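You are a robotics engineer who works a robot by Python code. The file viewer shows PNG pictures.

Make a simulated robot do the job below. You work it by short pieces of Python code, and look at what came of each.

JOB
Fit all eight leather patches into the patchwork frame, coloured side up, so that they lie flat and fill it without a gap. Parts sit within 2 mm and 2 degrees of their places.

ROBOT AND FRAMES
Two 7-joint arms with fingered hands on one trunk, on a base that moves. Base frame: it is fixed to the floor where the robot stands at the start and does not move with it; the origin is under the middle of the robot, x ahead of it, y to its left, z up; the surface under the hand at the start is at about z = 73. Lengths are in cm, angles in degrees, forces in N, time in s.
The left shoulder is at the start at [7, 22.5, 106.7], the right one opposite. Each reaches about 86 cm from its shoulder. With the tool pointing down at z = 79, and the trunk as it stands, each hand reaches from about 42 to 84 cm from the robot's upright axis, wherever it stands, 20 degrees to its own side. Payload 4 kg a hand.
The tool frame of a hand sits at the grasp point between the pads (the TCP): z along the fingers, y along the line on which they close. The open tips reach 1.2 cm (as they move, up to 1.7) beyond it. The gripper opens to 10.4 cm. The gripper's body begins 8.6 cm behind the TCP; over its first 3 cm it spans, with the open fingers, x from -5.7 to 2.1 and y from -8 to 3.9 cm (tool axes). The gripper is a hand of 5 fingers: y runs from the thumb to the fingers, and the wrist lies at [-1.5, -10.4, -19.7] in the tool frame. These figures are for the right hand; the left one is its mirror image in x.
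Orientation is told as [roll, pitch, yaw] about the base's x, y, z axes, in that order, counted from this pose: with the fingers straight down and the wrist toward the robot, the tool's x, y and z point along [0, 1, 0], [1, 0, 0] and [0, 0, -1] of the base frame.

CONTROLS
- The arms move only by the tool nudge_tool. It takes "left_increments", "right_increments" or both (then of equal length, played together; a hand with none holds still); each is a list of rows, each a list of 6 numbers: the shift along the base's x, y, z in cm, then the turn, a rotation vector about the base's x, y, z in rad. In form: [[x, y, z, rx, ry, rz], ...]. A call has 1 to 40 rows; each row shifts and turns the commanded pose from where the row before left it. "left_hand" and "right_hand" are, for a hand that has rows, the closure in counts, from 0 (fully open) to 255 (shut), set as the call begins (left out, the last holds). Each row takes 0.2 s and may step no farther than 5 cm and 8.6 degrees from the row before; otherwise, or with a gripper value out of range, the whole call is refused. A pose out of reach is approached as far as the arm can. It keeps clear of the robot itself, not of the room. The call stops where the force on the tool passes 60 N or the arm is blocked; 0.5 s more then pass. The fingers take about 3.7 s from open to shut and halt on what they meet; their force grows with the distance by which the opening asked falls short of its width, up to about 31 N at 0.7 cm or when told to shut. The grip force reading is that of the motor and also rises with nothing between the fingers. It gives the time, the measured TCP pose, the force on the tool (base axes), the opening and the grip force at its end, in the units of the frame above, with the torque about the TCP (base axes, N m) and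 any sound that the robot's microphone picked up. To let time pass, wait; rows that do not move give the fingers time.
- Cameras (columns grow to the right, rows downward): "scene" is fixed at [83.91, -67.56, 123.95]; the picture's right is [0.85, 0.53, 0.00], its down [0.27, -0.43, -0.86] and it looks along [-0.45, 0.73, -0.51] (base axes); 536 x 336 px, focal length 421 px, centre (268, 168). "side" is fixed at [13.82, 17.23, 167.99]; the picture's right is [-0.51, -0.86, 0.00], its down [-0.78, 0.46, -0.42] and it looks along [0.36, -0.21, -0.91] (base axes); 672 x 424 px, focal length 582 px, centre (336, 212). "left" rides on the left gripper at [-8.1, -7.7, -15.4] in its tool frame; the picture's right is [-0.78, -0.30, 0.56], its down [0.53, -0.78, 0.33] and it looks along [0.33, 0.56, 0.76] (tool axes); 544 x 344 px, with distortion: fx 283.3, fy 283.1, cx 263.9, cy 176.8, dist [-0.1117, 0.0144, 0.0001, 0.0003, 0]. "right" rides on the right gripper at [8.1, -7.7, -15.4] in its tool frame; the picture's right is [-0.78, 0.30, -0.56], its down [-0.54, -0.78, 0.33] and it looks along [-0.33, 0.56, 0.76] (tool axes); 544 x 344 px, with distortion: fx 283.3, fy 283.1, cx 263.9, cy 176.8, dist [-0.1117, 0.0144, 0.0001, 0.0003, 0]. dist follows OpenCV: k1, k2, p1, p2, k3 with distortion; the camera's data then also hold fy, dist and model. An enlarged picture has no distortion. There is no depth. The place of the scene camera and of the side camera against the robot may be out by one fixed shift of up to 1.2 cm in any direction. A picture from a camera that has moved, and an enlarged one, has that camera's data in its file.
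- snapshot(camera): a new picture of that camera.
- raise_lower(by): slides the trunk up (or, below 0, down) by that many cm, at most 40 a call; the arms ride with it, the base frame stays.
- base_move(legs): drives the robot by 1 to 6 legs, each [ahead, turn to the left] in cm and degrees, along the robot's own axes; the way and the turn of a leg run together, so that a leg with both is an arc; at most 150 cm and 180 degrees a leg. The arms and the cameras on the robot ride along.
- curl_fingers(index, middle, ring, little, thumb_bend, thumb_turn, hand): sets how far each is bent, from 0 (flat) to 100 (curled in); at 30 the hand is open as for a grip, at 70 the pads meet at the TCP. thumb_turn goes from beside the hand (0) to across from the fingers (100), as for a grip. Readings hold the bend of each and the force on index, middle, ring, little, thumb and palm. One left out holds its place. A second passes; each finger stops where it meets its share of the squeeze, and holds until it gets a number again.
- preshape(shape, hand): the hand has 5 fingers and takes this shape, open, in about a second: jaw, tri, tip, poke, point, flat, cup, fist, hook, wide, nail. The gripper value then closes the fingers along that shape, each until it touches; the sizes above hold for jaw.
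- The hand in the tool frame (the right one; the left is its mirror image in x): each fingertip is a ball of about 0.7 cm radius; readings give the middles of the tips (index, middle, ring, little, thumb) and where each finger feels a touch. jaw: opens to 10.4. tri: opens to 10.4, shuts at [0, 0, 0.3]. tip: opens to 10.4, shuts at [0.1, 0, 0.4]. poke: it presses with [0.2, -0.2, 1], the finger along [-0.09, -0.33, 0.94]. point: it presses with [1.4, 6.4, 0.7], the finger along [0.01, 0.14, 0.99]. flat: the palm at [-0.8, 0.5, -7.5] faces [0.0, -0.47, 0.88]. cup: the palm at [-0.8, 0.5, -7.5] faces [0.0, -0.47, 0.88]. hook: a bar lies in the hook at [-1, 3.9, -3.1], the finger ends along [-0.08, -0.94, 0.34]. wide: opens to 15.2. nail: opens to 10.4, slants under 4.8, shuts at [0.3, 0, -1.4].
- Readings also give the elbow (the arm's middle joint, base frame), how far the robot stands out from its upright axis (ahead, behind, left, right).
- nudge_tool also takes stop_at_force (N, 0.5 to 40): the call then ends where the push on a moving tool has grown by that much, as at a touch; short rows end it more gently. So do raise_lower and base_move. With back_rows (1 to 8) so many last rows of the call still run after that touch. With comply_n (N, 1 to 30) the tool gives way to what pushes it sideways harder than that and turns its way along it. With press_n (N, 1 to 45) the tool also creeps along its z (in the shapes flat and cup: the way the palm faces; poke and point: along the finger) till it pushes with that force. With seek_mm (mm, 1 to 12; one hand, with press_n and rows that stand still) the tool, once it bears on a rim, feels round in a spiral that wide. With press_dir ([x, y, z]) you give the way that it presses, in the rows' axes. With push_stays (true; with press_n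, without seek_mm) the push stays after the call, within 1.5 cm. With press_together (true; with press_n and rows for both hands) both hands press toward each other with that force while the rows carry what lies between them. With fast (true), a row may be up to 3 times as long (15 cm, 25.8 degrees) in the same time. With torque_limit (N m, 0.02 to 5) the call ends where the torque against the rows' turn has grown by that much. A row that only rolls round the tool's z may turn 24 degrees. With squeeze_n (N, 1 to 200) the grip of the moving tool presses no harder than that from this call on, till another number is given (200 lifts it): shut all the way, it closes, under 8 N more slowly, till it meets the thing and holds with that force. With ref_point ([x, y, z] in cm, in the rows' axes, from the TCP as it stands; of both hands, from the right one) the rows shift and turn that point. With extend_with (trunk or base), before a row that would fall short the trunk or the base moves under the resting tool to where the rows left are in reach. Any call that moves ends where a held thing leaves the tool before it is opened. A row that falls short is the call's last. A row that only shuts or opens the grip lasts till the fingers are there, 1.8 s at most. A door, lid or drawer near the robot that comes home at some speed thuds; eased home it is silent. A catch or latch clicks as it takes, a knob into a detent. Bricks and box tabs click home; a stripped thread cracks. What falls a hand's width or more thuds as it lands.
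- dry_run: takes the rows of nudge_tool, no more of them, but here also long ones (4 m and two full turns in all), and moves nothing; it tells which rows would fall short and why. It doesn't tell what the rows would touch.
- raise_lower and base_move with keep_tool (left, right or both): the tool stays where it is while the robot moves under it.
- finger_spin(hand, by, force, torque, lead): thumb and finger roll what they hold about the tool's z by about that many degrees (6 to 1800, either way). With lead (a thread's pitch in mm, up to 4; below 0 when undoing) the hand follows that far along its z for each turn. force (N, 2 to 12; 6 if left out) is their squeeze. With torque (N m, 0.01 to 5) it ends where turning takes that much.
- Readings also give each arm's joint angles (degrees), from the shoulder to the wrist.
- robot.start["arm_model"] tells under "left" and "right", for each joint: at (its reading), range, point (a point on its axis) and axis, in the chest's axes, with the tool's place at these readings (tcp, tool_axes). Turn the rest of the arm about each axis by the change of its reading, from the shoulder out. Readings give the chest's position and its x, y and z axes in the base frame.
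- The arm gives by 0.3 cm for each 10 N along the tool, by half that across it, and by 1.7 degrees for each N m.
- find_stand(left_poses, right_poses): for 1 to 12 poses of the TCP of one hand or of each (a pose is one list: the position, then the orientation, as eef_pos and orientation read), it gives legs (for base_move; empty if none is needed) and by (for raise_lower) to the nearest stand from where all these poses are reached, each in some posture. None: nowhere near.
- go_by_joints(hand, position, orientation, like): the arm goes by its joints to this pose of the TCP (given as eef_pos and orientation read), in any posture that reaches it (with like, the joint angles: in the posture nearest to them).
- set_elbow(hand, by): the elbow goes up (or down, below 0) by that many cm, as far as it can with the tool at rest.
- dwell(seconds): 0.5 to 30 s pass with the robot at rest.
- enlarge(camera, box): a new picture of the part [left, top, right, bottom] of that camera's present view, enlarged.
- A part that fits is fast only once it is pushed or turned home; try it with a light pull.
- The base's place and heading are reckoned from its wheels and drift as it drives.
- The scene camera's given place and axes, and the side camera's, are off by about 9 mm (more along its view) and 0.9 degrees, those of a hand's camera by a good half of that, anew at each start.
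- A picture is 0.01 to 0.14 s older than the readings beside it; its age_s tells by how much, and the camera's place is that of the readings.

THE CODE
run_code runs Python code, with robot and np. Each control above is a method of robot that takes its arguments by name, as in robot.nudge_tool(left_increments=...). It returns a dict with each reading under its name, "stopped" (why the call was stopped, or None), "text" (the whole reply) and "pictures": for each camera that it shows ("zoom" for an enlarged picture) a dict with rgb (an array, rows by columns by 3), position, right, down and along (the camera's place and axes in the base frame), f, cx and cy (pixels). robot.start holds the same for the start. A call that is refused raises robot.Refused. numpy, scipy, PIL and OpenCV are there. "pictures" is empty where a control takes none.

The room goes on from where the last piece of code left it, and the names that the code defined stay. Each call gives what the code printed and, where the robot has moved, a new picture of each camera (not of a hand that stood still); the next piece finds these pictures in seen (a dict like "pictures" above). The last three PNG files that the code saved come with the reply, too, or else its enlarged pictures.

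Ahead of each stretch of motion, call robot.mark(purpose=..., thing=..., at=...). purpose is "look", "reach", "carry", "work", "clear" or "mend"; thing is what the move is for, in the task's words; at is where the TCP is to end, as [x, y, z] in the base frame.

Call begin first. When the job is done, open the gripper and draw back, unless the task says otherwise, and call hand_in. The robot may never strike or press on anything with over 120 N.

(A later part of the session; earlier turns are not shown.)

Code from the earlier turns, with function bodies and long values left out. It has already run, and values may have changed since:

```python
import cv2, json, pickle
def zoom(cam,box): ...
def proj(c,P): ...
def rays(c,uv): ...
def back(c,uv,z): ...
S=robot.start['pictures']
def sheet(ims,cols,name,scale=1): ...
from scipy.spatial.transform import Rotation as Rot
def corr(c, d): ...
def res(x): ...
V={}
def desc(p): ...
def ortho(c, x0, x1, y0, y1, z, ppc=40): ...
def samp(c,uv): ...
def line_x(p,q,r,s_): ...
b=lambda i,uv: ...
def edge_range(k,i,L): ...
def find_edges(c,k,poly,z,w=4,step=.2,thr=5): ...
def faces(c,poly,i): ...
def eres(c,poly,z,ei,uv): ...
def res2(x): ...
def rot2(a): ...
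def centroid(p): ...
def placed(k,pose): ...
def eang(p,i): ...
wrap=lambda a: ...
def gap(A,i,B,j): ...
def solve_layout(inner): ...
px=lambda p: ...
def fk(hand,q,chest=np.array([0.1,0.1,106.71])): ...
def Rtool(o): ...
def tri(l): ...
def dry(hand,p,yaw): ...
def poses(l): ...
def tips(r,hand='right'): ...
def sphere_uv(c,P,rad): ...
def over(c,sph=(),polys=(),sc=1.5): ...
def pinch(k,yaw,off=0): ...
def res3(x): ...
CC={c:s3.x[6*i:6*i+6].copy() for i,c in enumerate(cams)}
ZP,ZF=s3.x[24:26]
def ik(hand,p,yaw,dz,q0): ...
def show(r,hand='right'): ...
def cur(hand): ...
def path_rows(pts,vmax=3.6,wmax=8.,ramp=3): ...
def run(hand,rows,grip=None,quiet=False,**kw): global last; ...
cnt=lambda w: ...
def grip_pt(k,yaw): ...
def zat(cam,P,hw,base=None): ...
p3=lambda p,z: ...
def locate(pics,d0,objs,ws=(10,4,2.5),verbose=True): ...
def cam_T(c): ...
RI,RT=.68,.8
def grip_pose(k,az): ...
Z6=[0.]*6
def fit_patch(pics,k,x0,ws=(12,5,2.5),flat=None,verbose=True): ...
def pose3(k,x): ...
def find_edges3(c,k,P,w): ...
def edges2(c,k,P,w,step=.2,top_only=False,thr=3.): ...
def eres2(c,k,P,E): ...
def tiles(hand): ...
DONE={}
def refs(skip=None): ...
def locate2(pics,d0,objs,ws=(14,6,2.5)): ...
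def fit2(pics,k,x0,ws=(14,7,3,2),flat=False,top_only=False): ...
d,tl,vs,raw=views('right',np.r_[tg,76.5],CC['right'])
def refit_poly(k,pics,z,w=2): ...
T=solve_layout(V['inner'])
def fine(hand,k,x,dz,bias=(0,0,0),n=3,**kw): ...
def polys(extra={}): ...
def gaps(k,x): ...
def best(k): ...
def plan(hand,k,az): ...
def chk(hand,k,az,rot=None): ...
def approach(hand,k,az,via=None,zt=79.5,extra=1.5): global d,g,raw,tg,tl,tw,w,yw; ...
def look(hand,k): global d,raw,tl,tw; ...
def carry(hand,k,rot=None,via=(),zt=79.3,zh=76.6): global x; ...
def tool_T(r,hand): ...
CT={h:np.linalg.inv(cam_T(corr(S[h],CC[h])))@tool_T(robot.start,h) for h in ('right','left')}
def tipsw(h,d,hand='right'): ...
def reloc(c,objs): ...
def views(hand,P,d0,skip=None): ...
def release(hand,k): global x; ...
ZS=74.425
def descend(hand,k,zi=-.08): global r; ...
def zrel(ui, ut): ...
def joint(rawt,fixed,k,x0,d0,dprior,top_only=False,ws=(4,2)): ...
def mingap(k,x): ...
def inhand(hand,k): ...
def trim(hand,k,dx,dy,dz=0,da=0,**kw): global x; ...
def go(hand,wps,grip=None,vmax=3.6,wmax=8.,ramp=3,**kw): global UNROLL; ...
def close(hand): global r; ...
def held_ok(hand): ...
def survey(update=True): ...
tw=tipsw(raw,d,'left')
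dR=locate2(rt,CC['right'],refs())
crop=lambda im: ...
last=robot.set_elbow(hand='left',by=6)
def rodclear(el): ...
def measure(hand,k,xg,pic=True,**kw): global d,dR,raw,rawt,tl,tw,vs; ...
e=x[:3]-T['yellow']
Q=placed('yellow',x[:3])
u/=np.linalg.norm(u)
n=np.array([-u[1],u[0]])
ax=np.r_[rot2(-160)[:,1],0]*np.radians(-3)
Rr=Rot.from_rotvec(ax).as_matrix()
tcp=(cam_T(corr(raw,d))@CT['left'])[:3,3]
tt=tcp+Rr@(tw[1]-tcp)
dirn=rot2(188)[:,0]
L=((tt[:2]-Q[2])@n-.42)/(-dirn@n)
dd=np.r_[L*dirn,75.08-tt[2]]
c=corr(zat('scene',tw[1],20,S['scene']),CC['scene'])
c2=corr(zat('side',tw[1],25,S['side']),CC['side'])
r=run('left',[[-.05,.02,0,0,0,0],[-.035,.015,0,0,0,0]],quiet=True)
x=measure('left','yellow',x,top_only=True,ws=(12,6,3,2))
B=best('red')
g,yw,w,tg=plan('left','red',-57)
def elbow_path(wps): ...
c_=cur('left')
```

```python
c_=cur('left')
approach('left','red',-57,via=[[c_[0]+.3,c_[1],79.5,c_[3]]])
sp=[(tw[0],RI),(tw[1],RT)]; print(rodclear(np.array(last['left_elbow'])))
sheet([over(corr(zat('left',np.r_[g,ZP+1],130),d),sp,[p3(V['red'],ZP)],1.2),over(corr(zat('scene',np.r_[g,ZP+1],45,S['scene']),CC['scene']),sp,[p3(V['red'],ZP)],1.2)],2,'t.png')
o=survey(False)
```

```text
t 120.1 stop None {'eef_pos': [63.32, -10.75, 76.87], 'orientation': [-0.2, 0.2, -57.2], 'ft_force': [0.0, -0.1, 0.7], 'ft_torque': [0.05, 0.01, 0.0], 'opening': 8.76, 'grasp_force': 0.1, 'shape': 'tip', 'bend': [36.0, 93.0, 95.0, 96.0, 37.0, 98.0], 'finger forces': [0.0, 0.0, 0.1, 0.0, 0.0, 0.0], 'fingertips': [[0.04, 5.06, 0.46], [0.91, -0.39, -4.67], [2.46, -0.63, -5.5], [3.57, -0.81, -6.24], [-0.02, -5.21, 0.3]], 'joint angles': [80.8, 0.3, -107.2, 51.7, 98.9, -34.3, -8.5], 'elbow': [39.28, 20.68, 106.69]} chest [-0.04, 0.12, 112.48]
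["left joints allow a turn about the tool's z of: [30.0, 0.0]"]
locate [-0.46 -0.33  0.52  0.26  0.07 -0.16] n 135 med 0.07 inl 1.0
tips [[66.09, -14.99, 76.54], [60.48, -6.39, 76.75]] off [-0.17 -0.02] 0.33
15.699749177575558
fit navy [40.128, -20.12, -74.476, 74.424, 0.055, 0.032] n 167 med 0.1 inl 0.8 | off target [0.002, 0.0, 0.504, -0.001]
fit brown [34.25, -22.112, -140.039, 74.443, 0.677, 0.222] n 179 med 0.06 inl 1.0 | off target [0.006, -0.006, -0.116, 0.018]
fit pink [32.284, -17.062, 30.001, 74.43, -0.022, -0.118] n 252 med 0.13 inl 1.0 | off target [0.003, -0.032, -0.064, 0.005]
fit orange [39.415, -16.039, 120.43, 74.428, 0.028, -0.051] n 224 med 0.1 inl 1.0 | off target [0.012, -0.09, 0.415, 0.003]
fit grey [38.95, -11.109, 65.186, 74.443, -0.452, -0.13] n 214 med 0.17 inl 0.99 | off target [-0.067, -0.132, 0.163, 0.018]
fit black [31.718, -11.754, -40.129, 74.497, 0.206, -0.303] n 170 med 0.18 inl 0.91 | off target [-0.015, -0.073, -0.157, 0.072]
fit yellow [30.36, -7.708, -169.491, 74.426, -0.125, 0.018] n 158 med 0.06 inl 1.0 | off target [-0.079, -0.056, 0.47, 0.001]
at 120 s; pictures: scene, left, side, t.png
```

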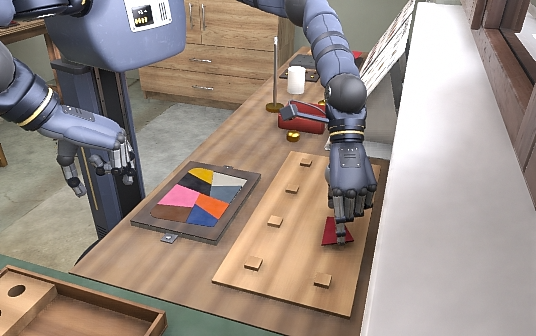

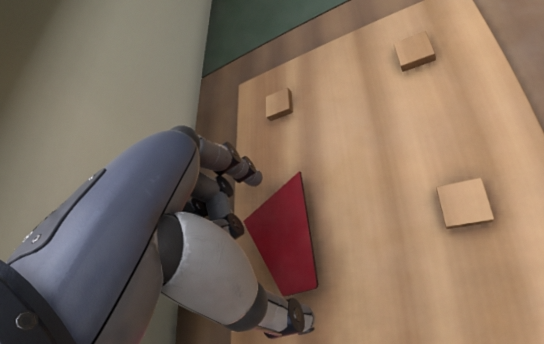

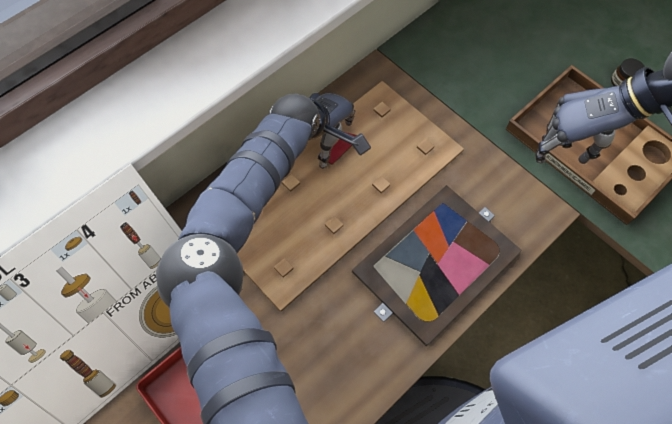

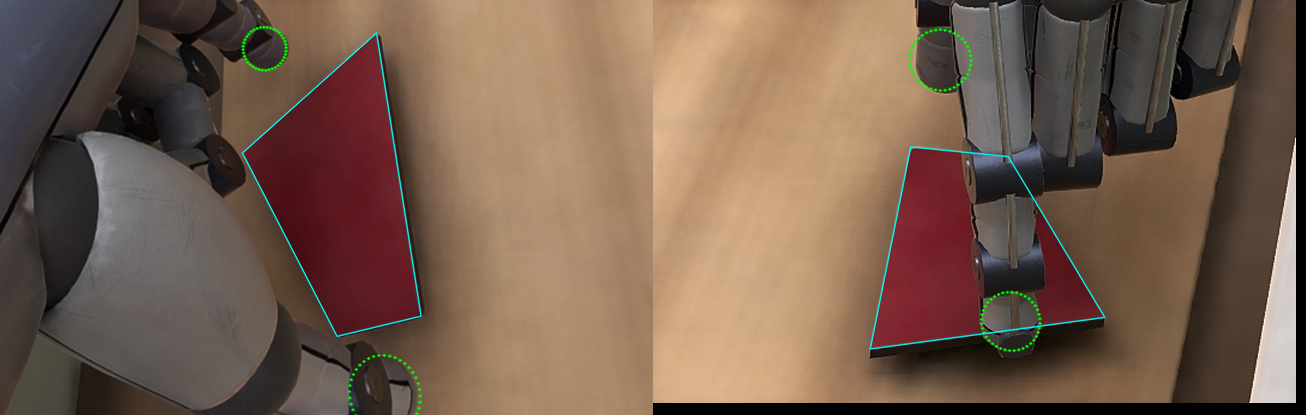

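```python
DONE['yellow']=np.r_[o['yellow'][:3],ZS,0,0]
ok=descend('left','red',zi=-.17); print(ok)
if ok:
    carry('left','red',zh=76.5); inhand('left','red')
    B=best('red'); print(B,gaps('red',T['red']+B),zrel(ZS,ZF))
```

```text
locate [-0.46 -0.4   0.48  0.27  0.05 -0.16] n 132 med 0.07 inl 1.0
tips [[66.25, -15.03, 74.94], [60.64, -6.42, 75.16]] off [-0.01 -0.06] 0.25
122.5 {'eef_pos': [63.38, -10.78, 75.14], 'opening': 6.86, 'finger forces': [2.2, 0.0, 0.0, 0.1, 2.3, 0.0], 'touch': [[-0.13, 3.66, 0.46], None, None, None, [-0.07, -3.62, 0.33]]} [-0.04, 4.19, 0.38] [0.09, -4.17, 0.26]
True
t 126.4 stop None {'eef_pos': [37.1, -6.58, 76.63], 'orientation': [-0.1, 0.0, -157.2], 'ft_force': [-0.9, 0.1, -0.9], 'ft_torque': [0.01, -0.02, -0.02], 'opening': 6.85, 'grasp_force': 2.2, 'shape': 'tip', 'bend': [43.0, 96.0, 98.0, 99.0, 44.0, 100.0], 'finger forces': [2.3, 0.0, 0.0, 0.0, 2.3, 0.0], 'fingertips': [[-0.04, 4.19, 0.38], [0.94, -0.38, -5.15], [2.47, -0.57, -6.05], [3.66, -0.73, -6.42], [0.09, -4.17, 0.26]], 'touch': [[-0.05, 3.64, 0.47], None, None, None, [-0.09, -3.56, 0.26]], 'joint angles': [73.8, 7.8, -97.8, 81.9, 113.1, -74.8, -89.6], 'elbow': [38.71, 24.86, 103.15]} chest [-0.04, 0.09, 112.53]
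["left joints allow a turn about the tool's z of: [110.0, -170.0]"]
locate [-0.58 -0.16  0.42  0.16  0.21 -0.14] n 316 med 0.38 inl 0.76
reloc px [ 0.03 -0.04] 273; reloc px [-0.24  0.12] 480; fit red [36.692, -6.733, -99.897, 76.388, 0.374, 0.342] n 374 med 0.1 inl 0.93 | off target [0.254, 0.088, 0.085, 1.963]
fit red [36.696, -6.735, -99.891, 76.394, 0.29, 0.398] n 187 med 0.09 inl 0.94 | off target [0.258, 0.086, 0.091, 1.969]
JOINT red [36.693, -6.734, -99.905, 76.391, 0.368, 0.351] n 669 med 0.13 | off target [0.255, 0.087, 0.077, 1.966]
tips [[33.38, -8.22, 76.36], [41.14, -5.1, 76.5]] rod 12.4
fit red [36.676, -6.748, -99.754, 76.373, 0.266, 0.009] n 192 med 0.08 inl 0.97 | off target [0.238, 0.073, 0.227, 1.948]
INHAND [-0.124  0.581  0.377] 57.43 hand [37.26  -6.64  76.751] -157.19
[-0.01541439 -0.03855438  0.24971631] [('frame0', [0.099, 0.092]), ('frame3', [0.125, 0.089]), ('grey', [0.124, 0.117]), ('yellow', [0.107, 0.126]), ('black', [0.101, 0.098])] -1.0753915506796545
at 126 s; pictures: scene, left, side, t.png
```

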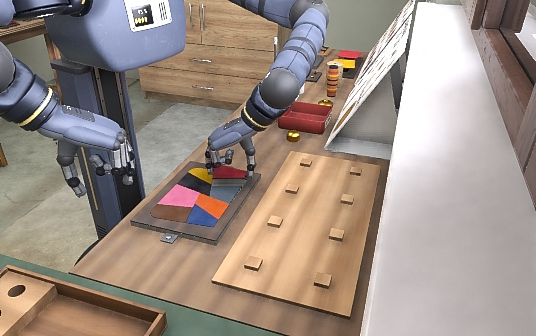

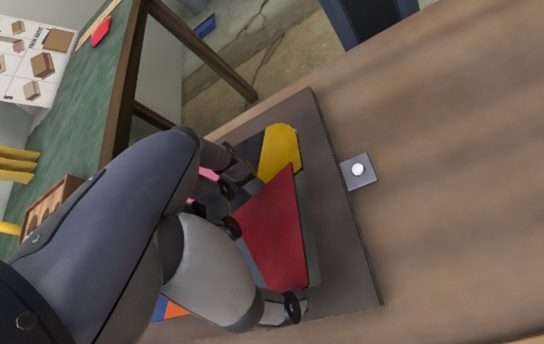

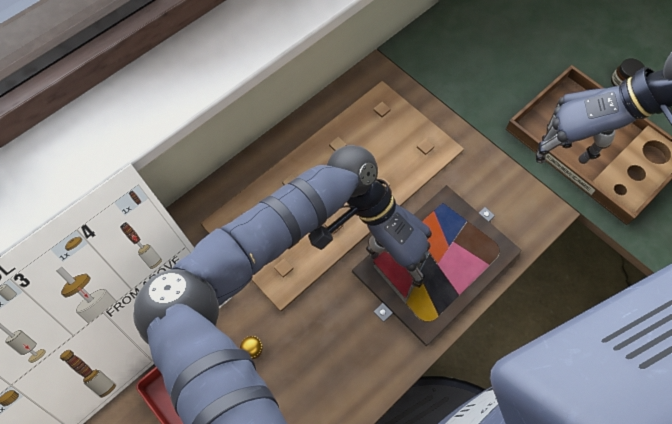

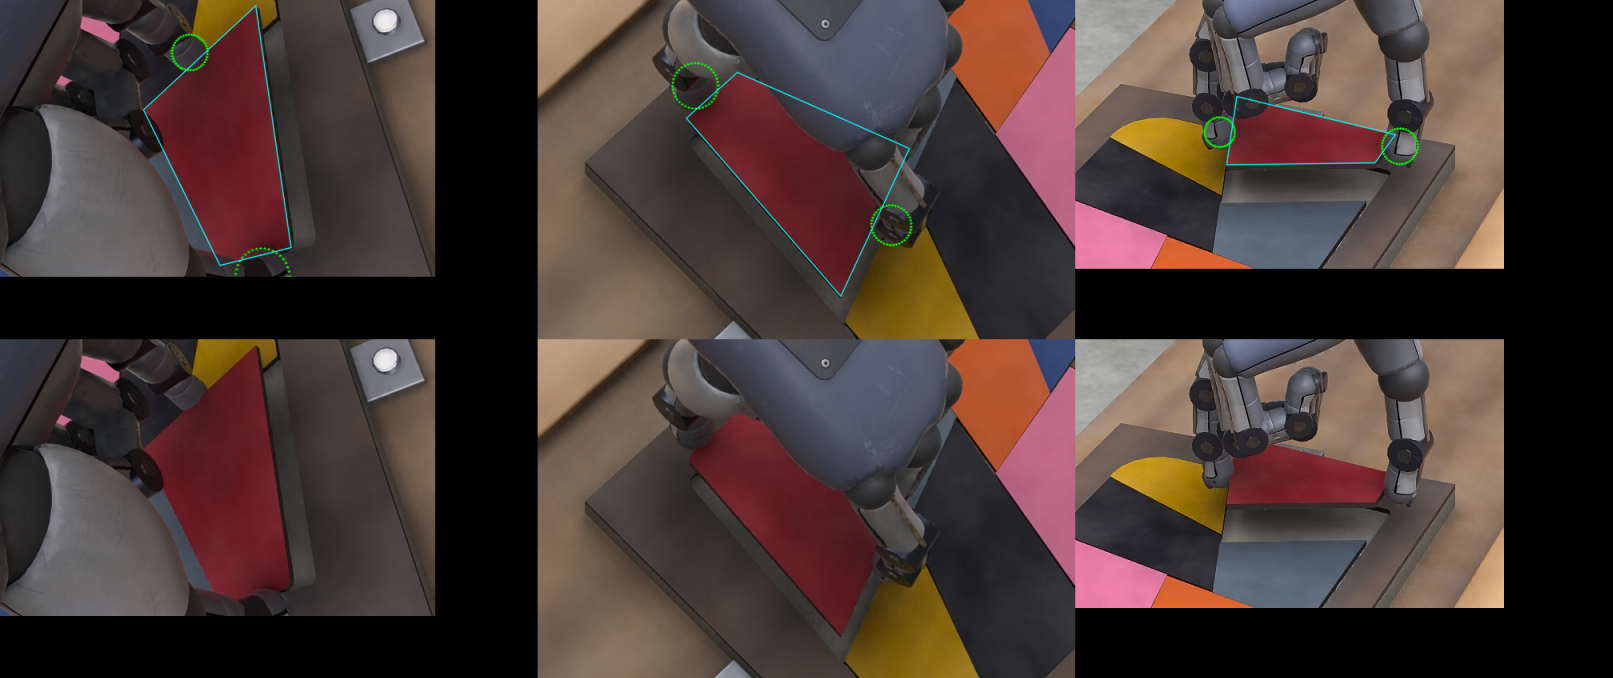

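```python
B=np.array([-.025,-.06,x[2]-T['red'][2]])
xg=fine('left','red',x,-.97,bias=B); x=measure('left','red',xg); inhand('left','red'); print(gaps('red',x))
```

```text
step [-0.28  -0.147] -0.97 0.0
127.3 [36.95, -6.8, 75.65] [-0.1, 0.0, -157.1] [2.3, 0.0, 0.1, 0.0, 2.3, 0.0] [[-0.12, 3.75, 0.33], None, None, None, [-0.08, -3.56, 0.34]] [-0.1, 0.0, 0.8]
locate [-0.72 -0.2   0.46  0.21  0.2  -0.24] n 374 med 0.2 inl 0.81
reloc px [ 0.08 -0.01] 236; reloc px [-0.2   0.14] 541; fit red [36.426, -6.863, -99.803, 75.42, 0.427, 0.378] n 356 med 0.11 inl 0.94 | off target [-0.012, -0.041, 0.179, 0.995]
fit red [36.426, -6.86, -99.794, 75.42, 0.318, 0.411] n 172 med 0.07 inl 0.92 | off target [-0.012, -0.038, 0.188, 0.995]
JOINT red [36.425, -6.861, -99.794, 75.418, 0.387, 0.366] n 718 med 0.13 | off target [-0.013, -0.039, 0.188, 0.993]
tips [[33.11, -8.36, 75.38], [40.87, -5.23, 75.52]] rod 12.1
fit red [36.41, -6.869, -99.622, 75.411, 0.364, -0.018] n 191 med 0.07 inl 0.96 | off target [-0.028, -0.047, 0.36, 0.986]
INHAND [-0.132  0.574  0.361] 57.48 hand [36.991 -6.77  75.772] -157.1
[('frame0', [0.095, 0.09]), ('frame3', [0.122, 0.094]), ('grey', [0.119, 0.118]), ('yellow', [0.107, 0.131]), ('black', [0.101, 0.098])]
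at 127 s; pictures: scene, left, side, t.png
```

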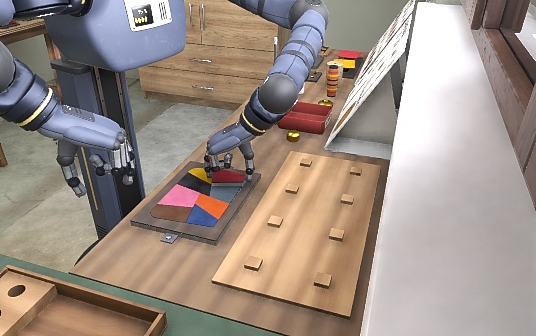

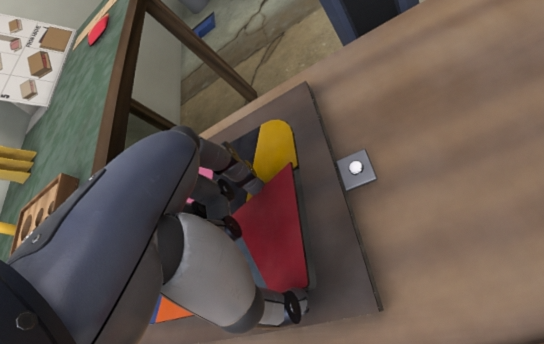

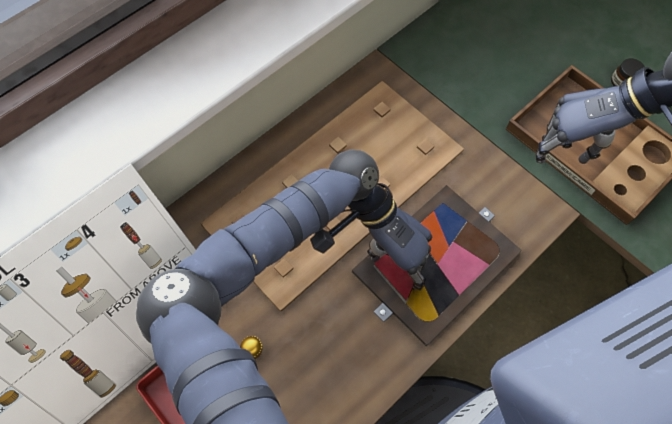

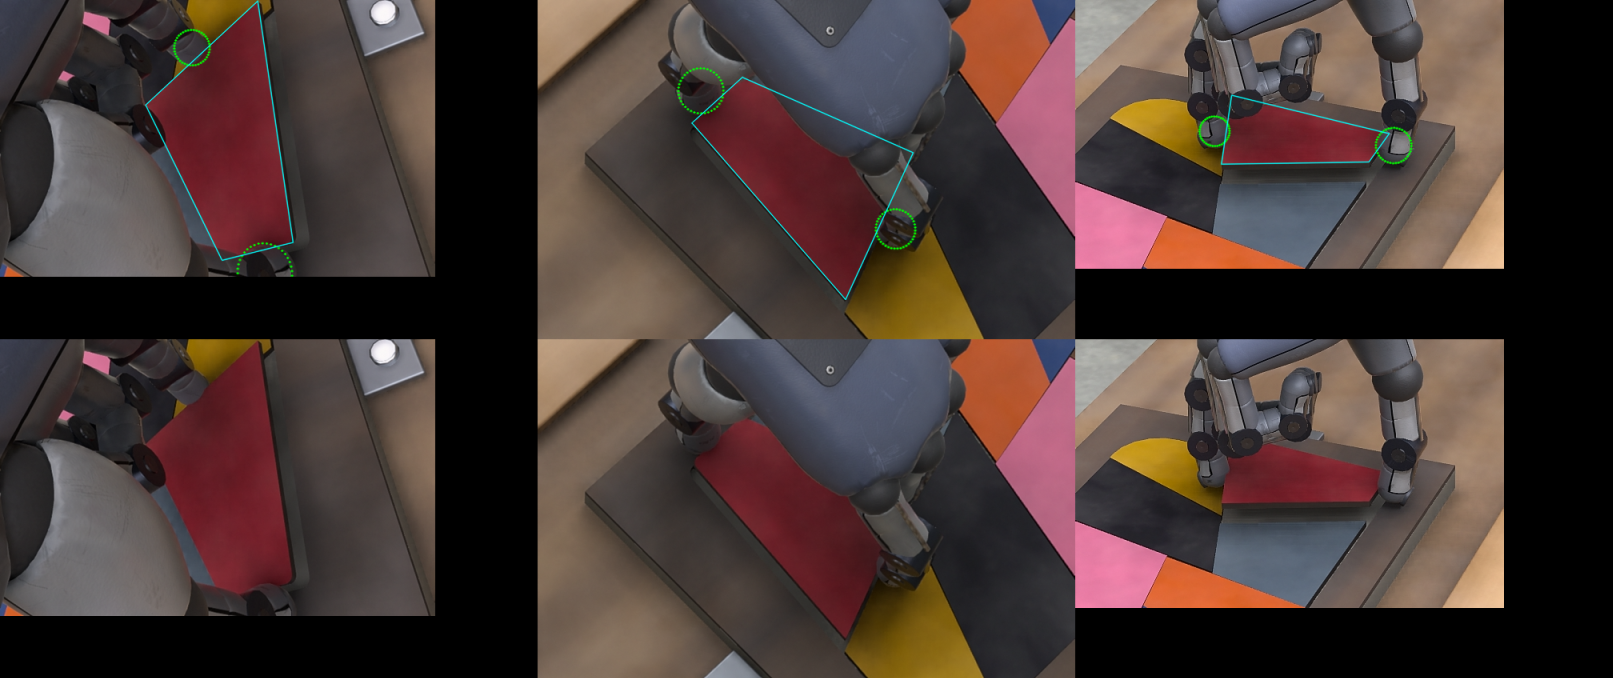

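```python
release('left','red')
DONE['red']=np.r_[x[:3],ZS,0,0]
rt=[zat('right',np.r_[DONE[k][:2],ZS],50) for k in DONE]; dR=locate2(rt+tiles('right'),dR,refs()); RV=[corr(c,dR) for c in rt]
for k in DONE:
    P=np.r_[DONE[k][:2],ZS]; fx=[corr(zat(c,P,hw,S[c]),CC[c]) for c,hw in (('side',56),('scene',45))]
    fit2(fx+[RV[list(DONE).index(k)]],k,DONE[k],ws=(5,3,2),top_only=True)
sheet([c['rgb'] for c in vs],2,'u.png',1.2)
```

```text
128.7 8.04 [0.1, 0.1, 0.0, 0.0, 0.0, 0.0] []
locate [-0.78 -0.31  0.44  0.    0.36 -0.2 ] n 450 med 0.24 inl 0.83
reloc px [-0.13 -0.08] 259; reloc px [-0.2   0.12] 619; fit red [36.419, -6.834, -100.048, 74.431, -0.284, 0.105] n 342 med 0.2 inl 0.98 | off target [-0.019, -0.013, -0.066, 0.006]
fit red [36.417, -6.828, -99.983, 74.417, 0.012, 0.04] n 187 med 0.11 inl 0.93 | off target [-0.021, -0.007, -0.002, -0.008]
JOINT red [36.422, -6.832, -99.988, 74.426, -0.214, 0.058] n 780 med 0.19 | off target [-0.016, -0.011, -0.006, 0.001]
tips [[32.57, -8.68, 75.4], [41.47, -4.75, 75.5]] rod 12.1
shift in drop [-0.003  0.028 -0.194]
[('frame0', [0.086, 0.09]), ('frame3', [0.079, 0.079]), ('grey', [0.132, 0.154]), ('yellow', [0.114, 0.157]), ('black', [0.106, 0.104])]
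locate [ 0.02 -0.39  0.39 -0.3  -0.13 -0.05] n 2880 med 0.18 inl 0.94
fit navy [40.128, -20.118, -74.496, 74.425, 0.094, 0.067] n 262 med 0.11 inl 0.87 | off target [0.003, 0.002, 0.485, 0.0]
fit brown [34.246, -22.118, -139.994, 74.438, 0.53, 0.226] n 269 med 0.16 inl 1.0 | off target [0.002, -0.012, -0.072, 0.013]
fit pink [32.284, -17.064, 29.988, 74.427, 0.001, 0.006] n 375 med 0.14 inl 1.0 | off target [0.003, -0.035, -0.077, 0.002]
fit orange [39.407, -16.034, 120.435, 74.423, -0.072, 0.057] n 302 med 0.11 inl 1.0 | off target [0.004, -0.085, 0.421, -0.002]
fit grey [38.951, -11.104, 65.181, 74.433, -0.134, -0.177] n 233 med 0.2 inl 0.96 | off target [-0.067, -0.127, 0.158, 0.008]
fit black [31.68, -11.734, -40.55, 74.468, 0.292, -0.383] n 282 med 0.34 inl 0.86 | off target [-0.052, -0.053, -0.578, 0.043]
fit yellow [30.373, -7.709, -169.484, 74.424, -0.022, -0.015] n 216 med 0.11 inl 0.94 | off target [-0.066, -0.057, 0.477, -0.001]
fit red [36.419, -6.833, -99.99, 74.423, 0.05, -0.055] n 249 med 0.18 inl 0.92 | off target [-0.019, -0.012, -0.008, -0.002]
at 129 s; pictures: scene, left, side, t.png, u.png
```

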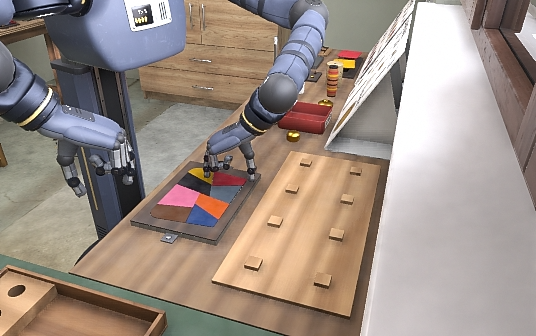

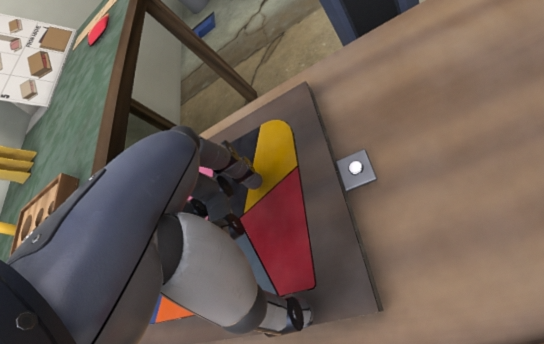

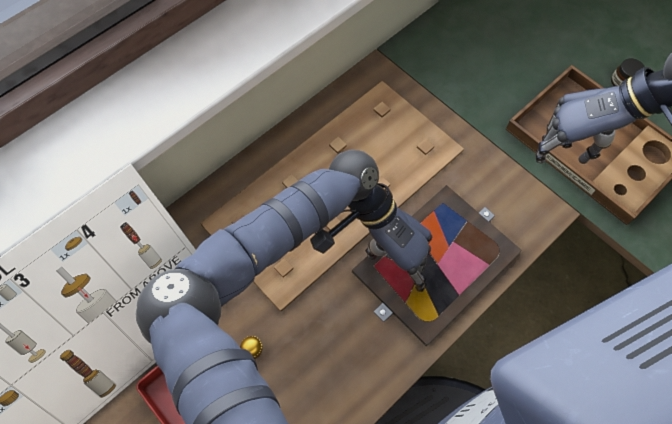

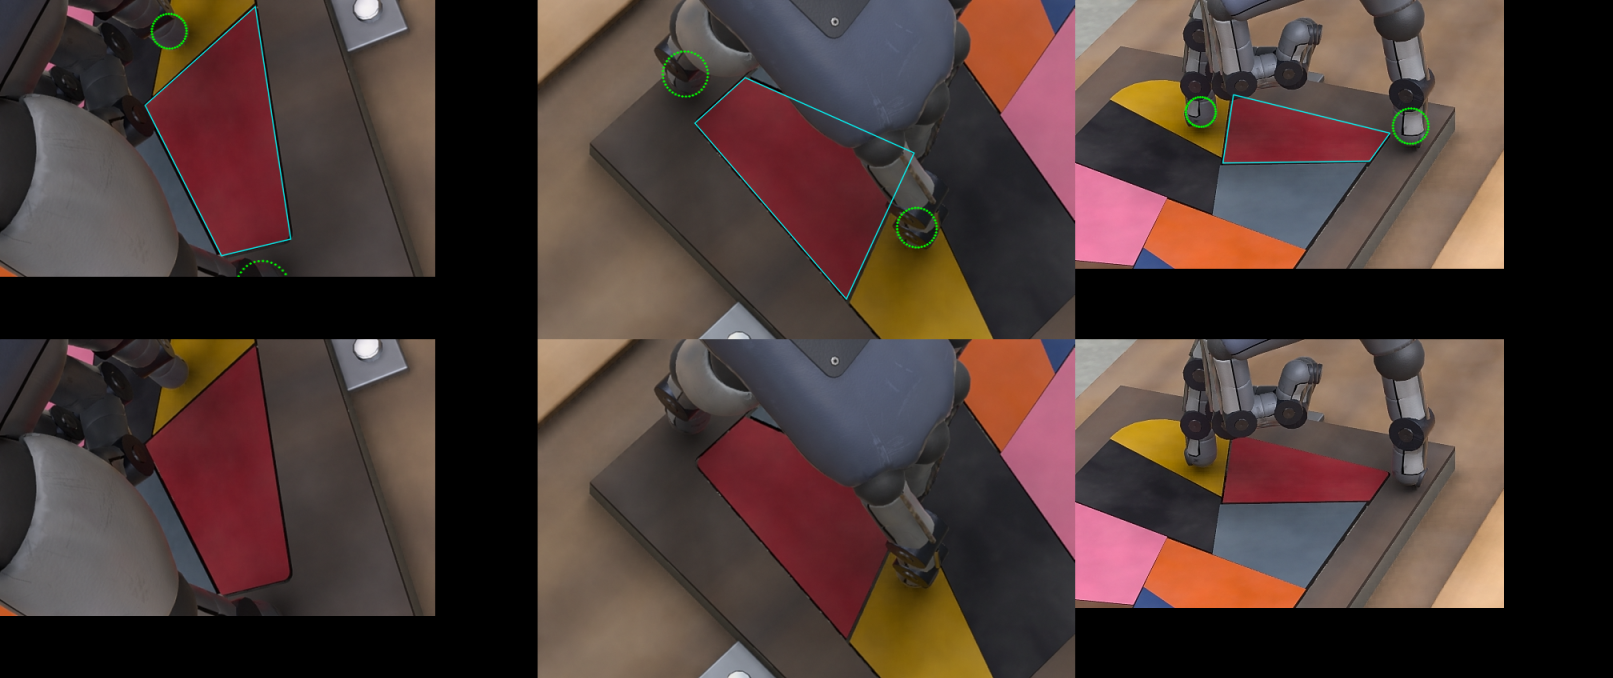

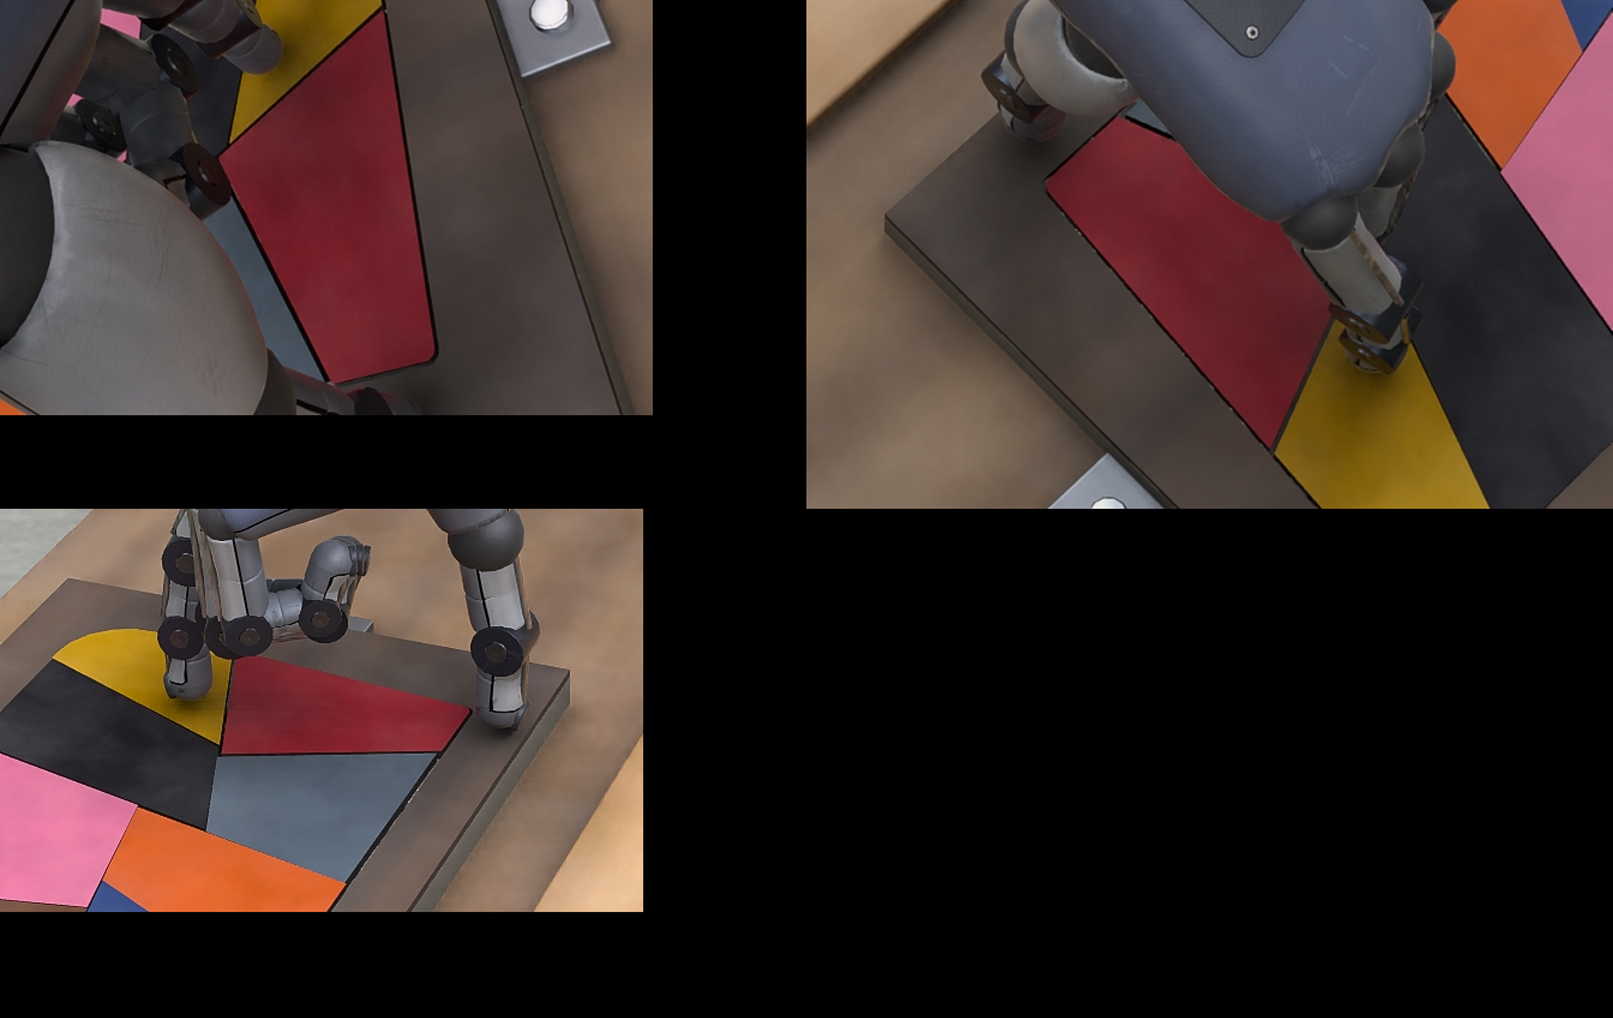

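```python
c_=cur('left'); wps=[c_+[0,0,9,0],[42,8,94,-105]]
print(min(o_[0] for o_ in elbow_path(wps)))
rl=path_rows([c_]+wps); t=robot.dry_run(left_increments=rl)['text']; print(t)
if t.startswith('every'):
    robot.mark(purpose='clear',thing='patchwork frame',at=[42,8,94])
    last=robot.nudge_tool(left_increments=rl,right_increments=[Z6]*len(rl),left_hand=0,right_hand=0); show(last,'left')
rt=[zat('right',np.r_[DONE[k][:2],ZS],50) for k in DONE]; dR=locate2(rt+tiles('right'),dR,refs()); RV=[corr(c,dR) for c in rt]
for k in DONE:
    P=np.r_[DONE[k][:2],ZS]; fx=[corr(zat(c,P,hw,S[c]),CC[c]) for c,hw in (('side',56),('scene',45))]
    xx=fit2(fx+[RV[list(DONE).index(k)]],k,DONE[k],ws=(3,2),top_only=True); print('   worst corner',np.linalg.norm(placed(k,xx[:3])-placed(k,T[k]),axis=1).max().round(3))
P=np.r_[V['inner'].mean(0),ZS]
sheet([cv2.resize(v['rgb'],(900,570),interpolation=cv2.INTER_CUBIC) for v in (zat('side',P,110,S['side']),zat('scene',P,65,S['scene']),zat('right',P,125),RV[list(DONE).index('black')])],2,'t.png')
```

```text
12.3
every row is in reach
left fingertips at the last pose, as now bent (base frame): [[40.7, 3.4, 93.5], [42.9, 8.2, 98.7], [44.5, 8.0, 99.5], [45.7, 7.8, 100.1], [43.2, 12.7, 93.6]]
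t 131.2 stop None {'eef_pos': [41.79, 7.94, 93.99], 'orientation': [0.2, -0.1, -105.3], 'ft_force': [-0.6, 0.6, 0.2], 'ft_torque': [0.01, -0.01, 0.01], 'opening': 9.93, 'grasp_force': 0.1, 'shape': 'tip', 'bend': [30.0, 93.0, 95.0, 96.0, 33.0, 98.0], 'finger forces': [0.0, 0.0, 0.0, 0.1, 0.0, 0.1], 'fingertips': [[0.01, 5.75, 0.21], [0.86, -0.4, -4.83], [2.55, -0.7, -5.55], [3.6, -0.81, -6.22], [0.05, -5.91, 0.19]], 'joint angles': [92.7, 46.3, -90.9, 111.7, 117.9, -62.6, -46.5], 'elbow': [31.4, 44.98, 113.52]} chest [-0.12, -0.01, 112.44]
["left joints allow a turn about the tool's z of: [150.0, -180.0]", "right joints allow a turn about the tool's z of: [60.0, -170.0]"]
locate [ 0.02 -0.4   0.37 -0.31 -0.12 -0.06] n 3100 med 0.19 inl 0.97
fit navy [40.126, -20.115, -74.487, 74.423, 0.041, 0.06] n 262 med 0.11 inl 0.87 | off target [0.001, 0.005, 0.494, -0.002]
   worst corner 0.039
fit brown [34.247, -22.12, -139.995, 74.437, 0.543, 0.214] n 269 med 0.18 inl 1.0 | off target [0.003, -0.014, -0.073, 0.012]
   worst corner 0.02
fit pink [32.284, -17.064, 29.989, 74.428, 0.011, 0.0] n 375 med 0.14 inl 1.0 | off target [0.003, -0.034, -0.076, 0.003]
   worst corner 0.04
fit orange [39.409, -16.037, 120.438, 74.424, -0.021, 0.021] n 333 med 0.13 inl 1.0 | off target [0.006, -0.088, 0.423, -0.001]
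   worst corner 0.123
fit grey [38.947, -11.105, 65.148, 74.437, -0.188, -0.225] n 318 med 0.19 inl 0.97 | off target [-0.071, -0.129, 0.126, 0.012]
   worst corner 0.155
fit black [31.686, -11.731, -40.376, 74.466, 0.294, -0.262] n 292 med 0.34 inl 0.84 | off target [-0.047, -0.05, -0.404, 0.041]
   worst corner 0.108
fit yellow [30.378, -7.712, -169.499, 74.428, 0.057, -0.047] n 234 med 0.08 inl 0.99 | off target [-0.061, -0.06, 0.462, 0.003]
   worst corner 0.117
fit red [36.421, -6.842, -100.026, 74.423, -0.155, -0.124] n 324 med 0.16 inl 0.95 | off target [-0.017, -0.021, -0.044, -0.002]
   worst corner 0.029
at 135 s; pictures: scene, right, left, side, t.png
```

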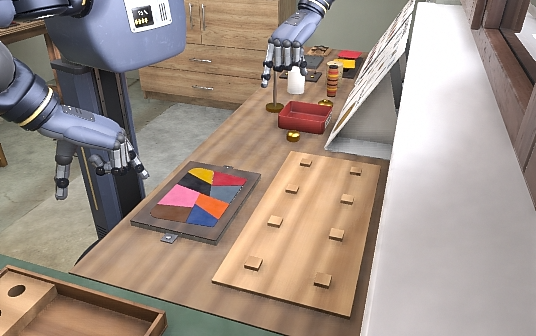

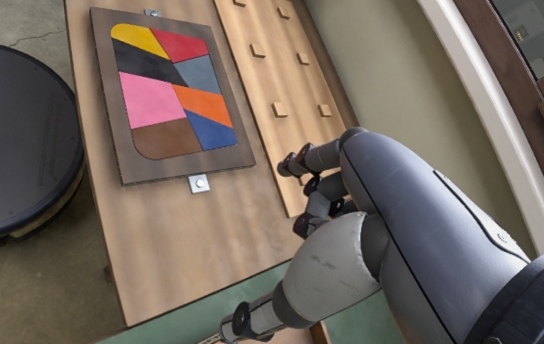

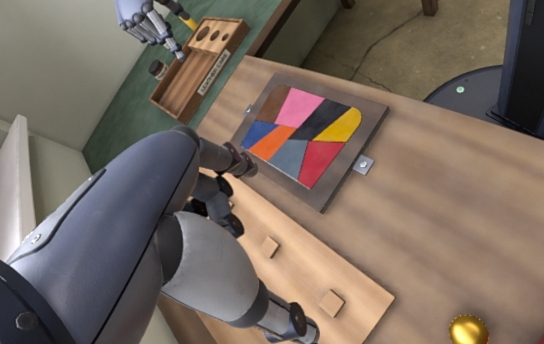

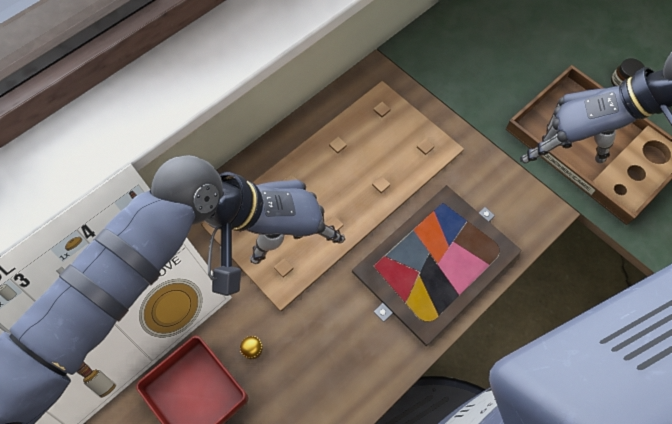

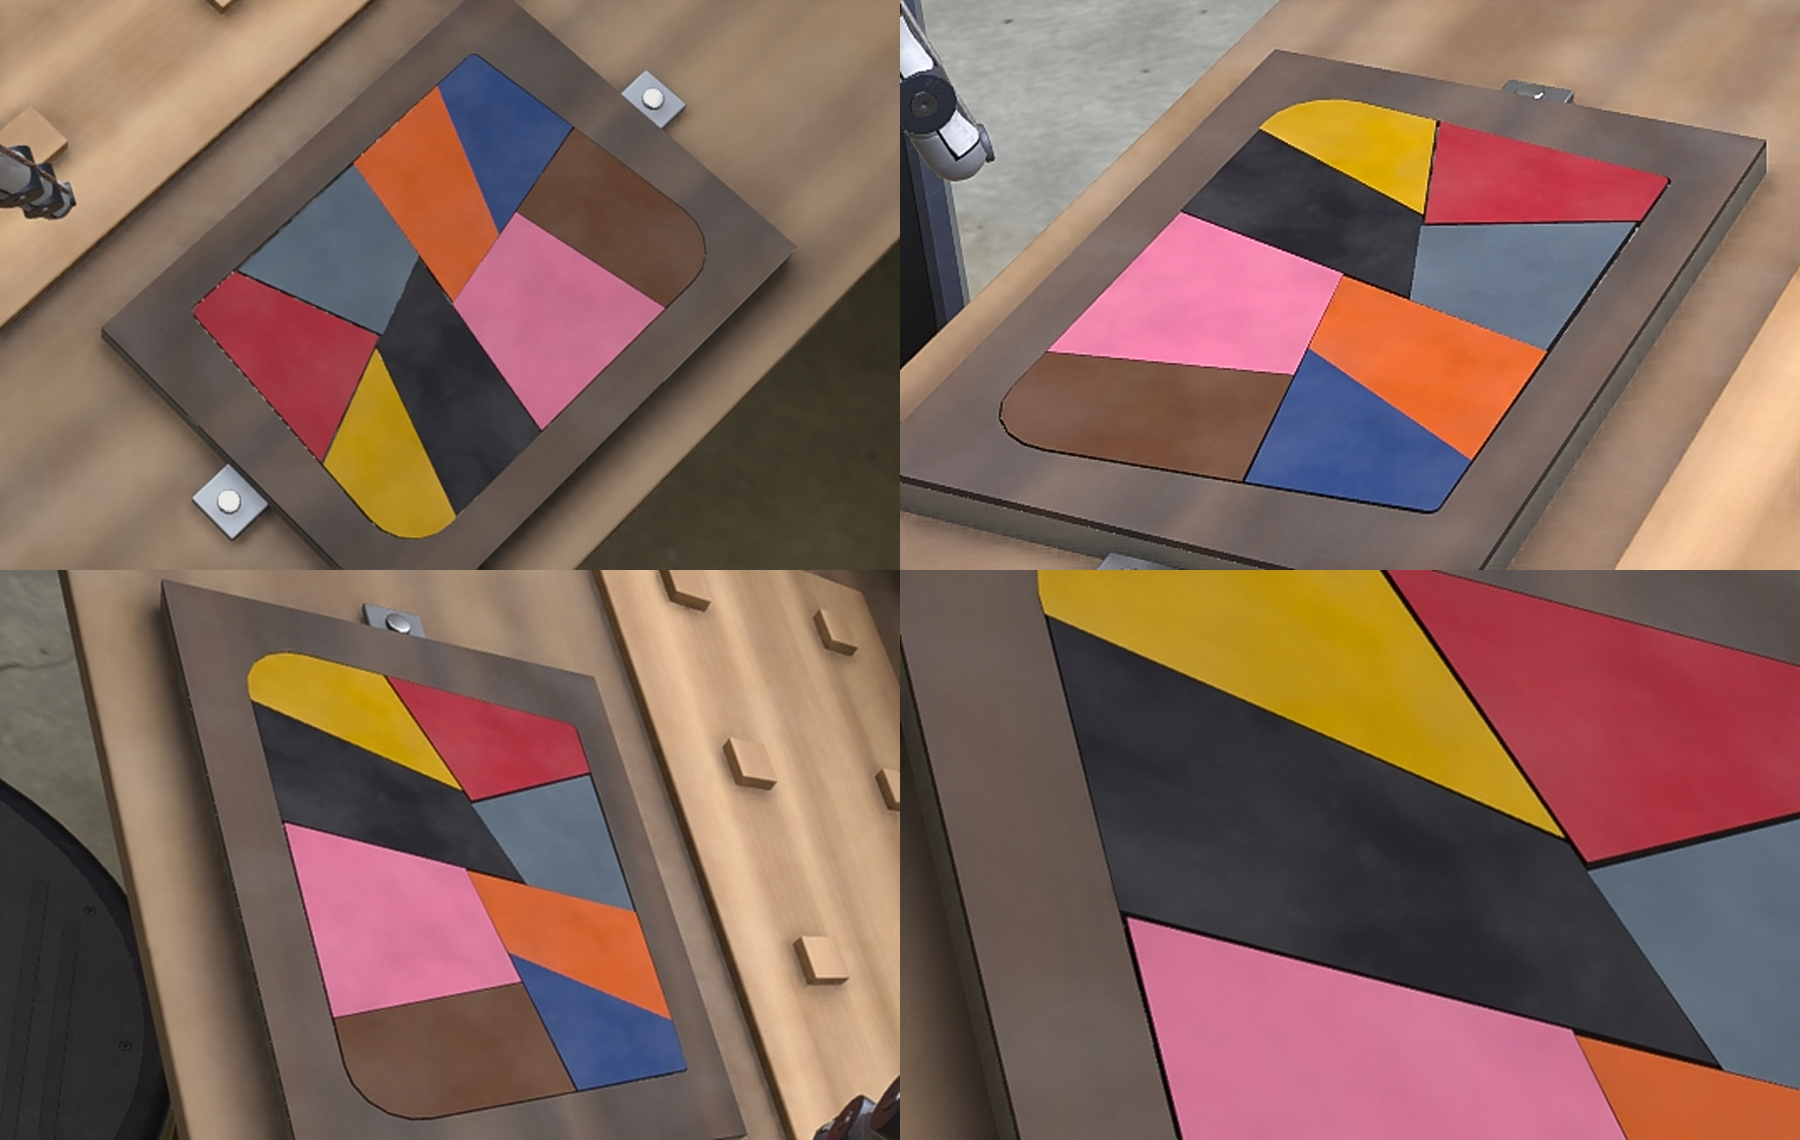

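Request:
hand_in()

```text
Handed in.
```

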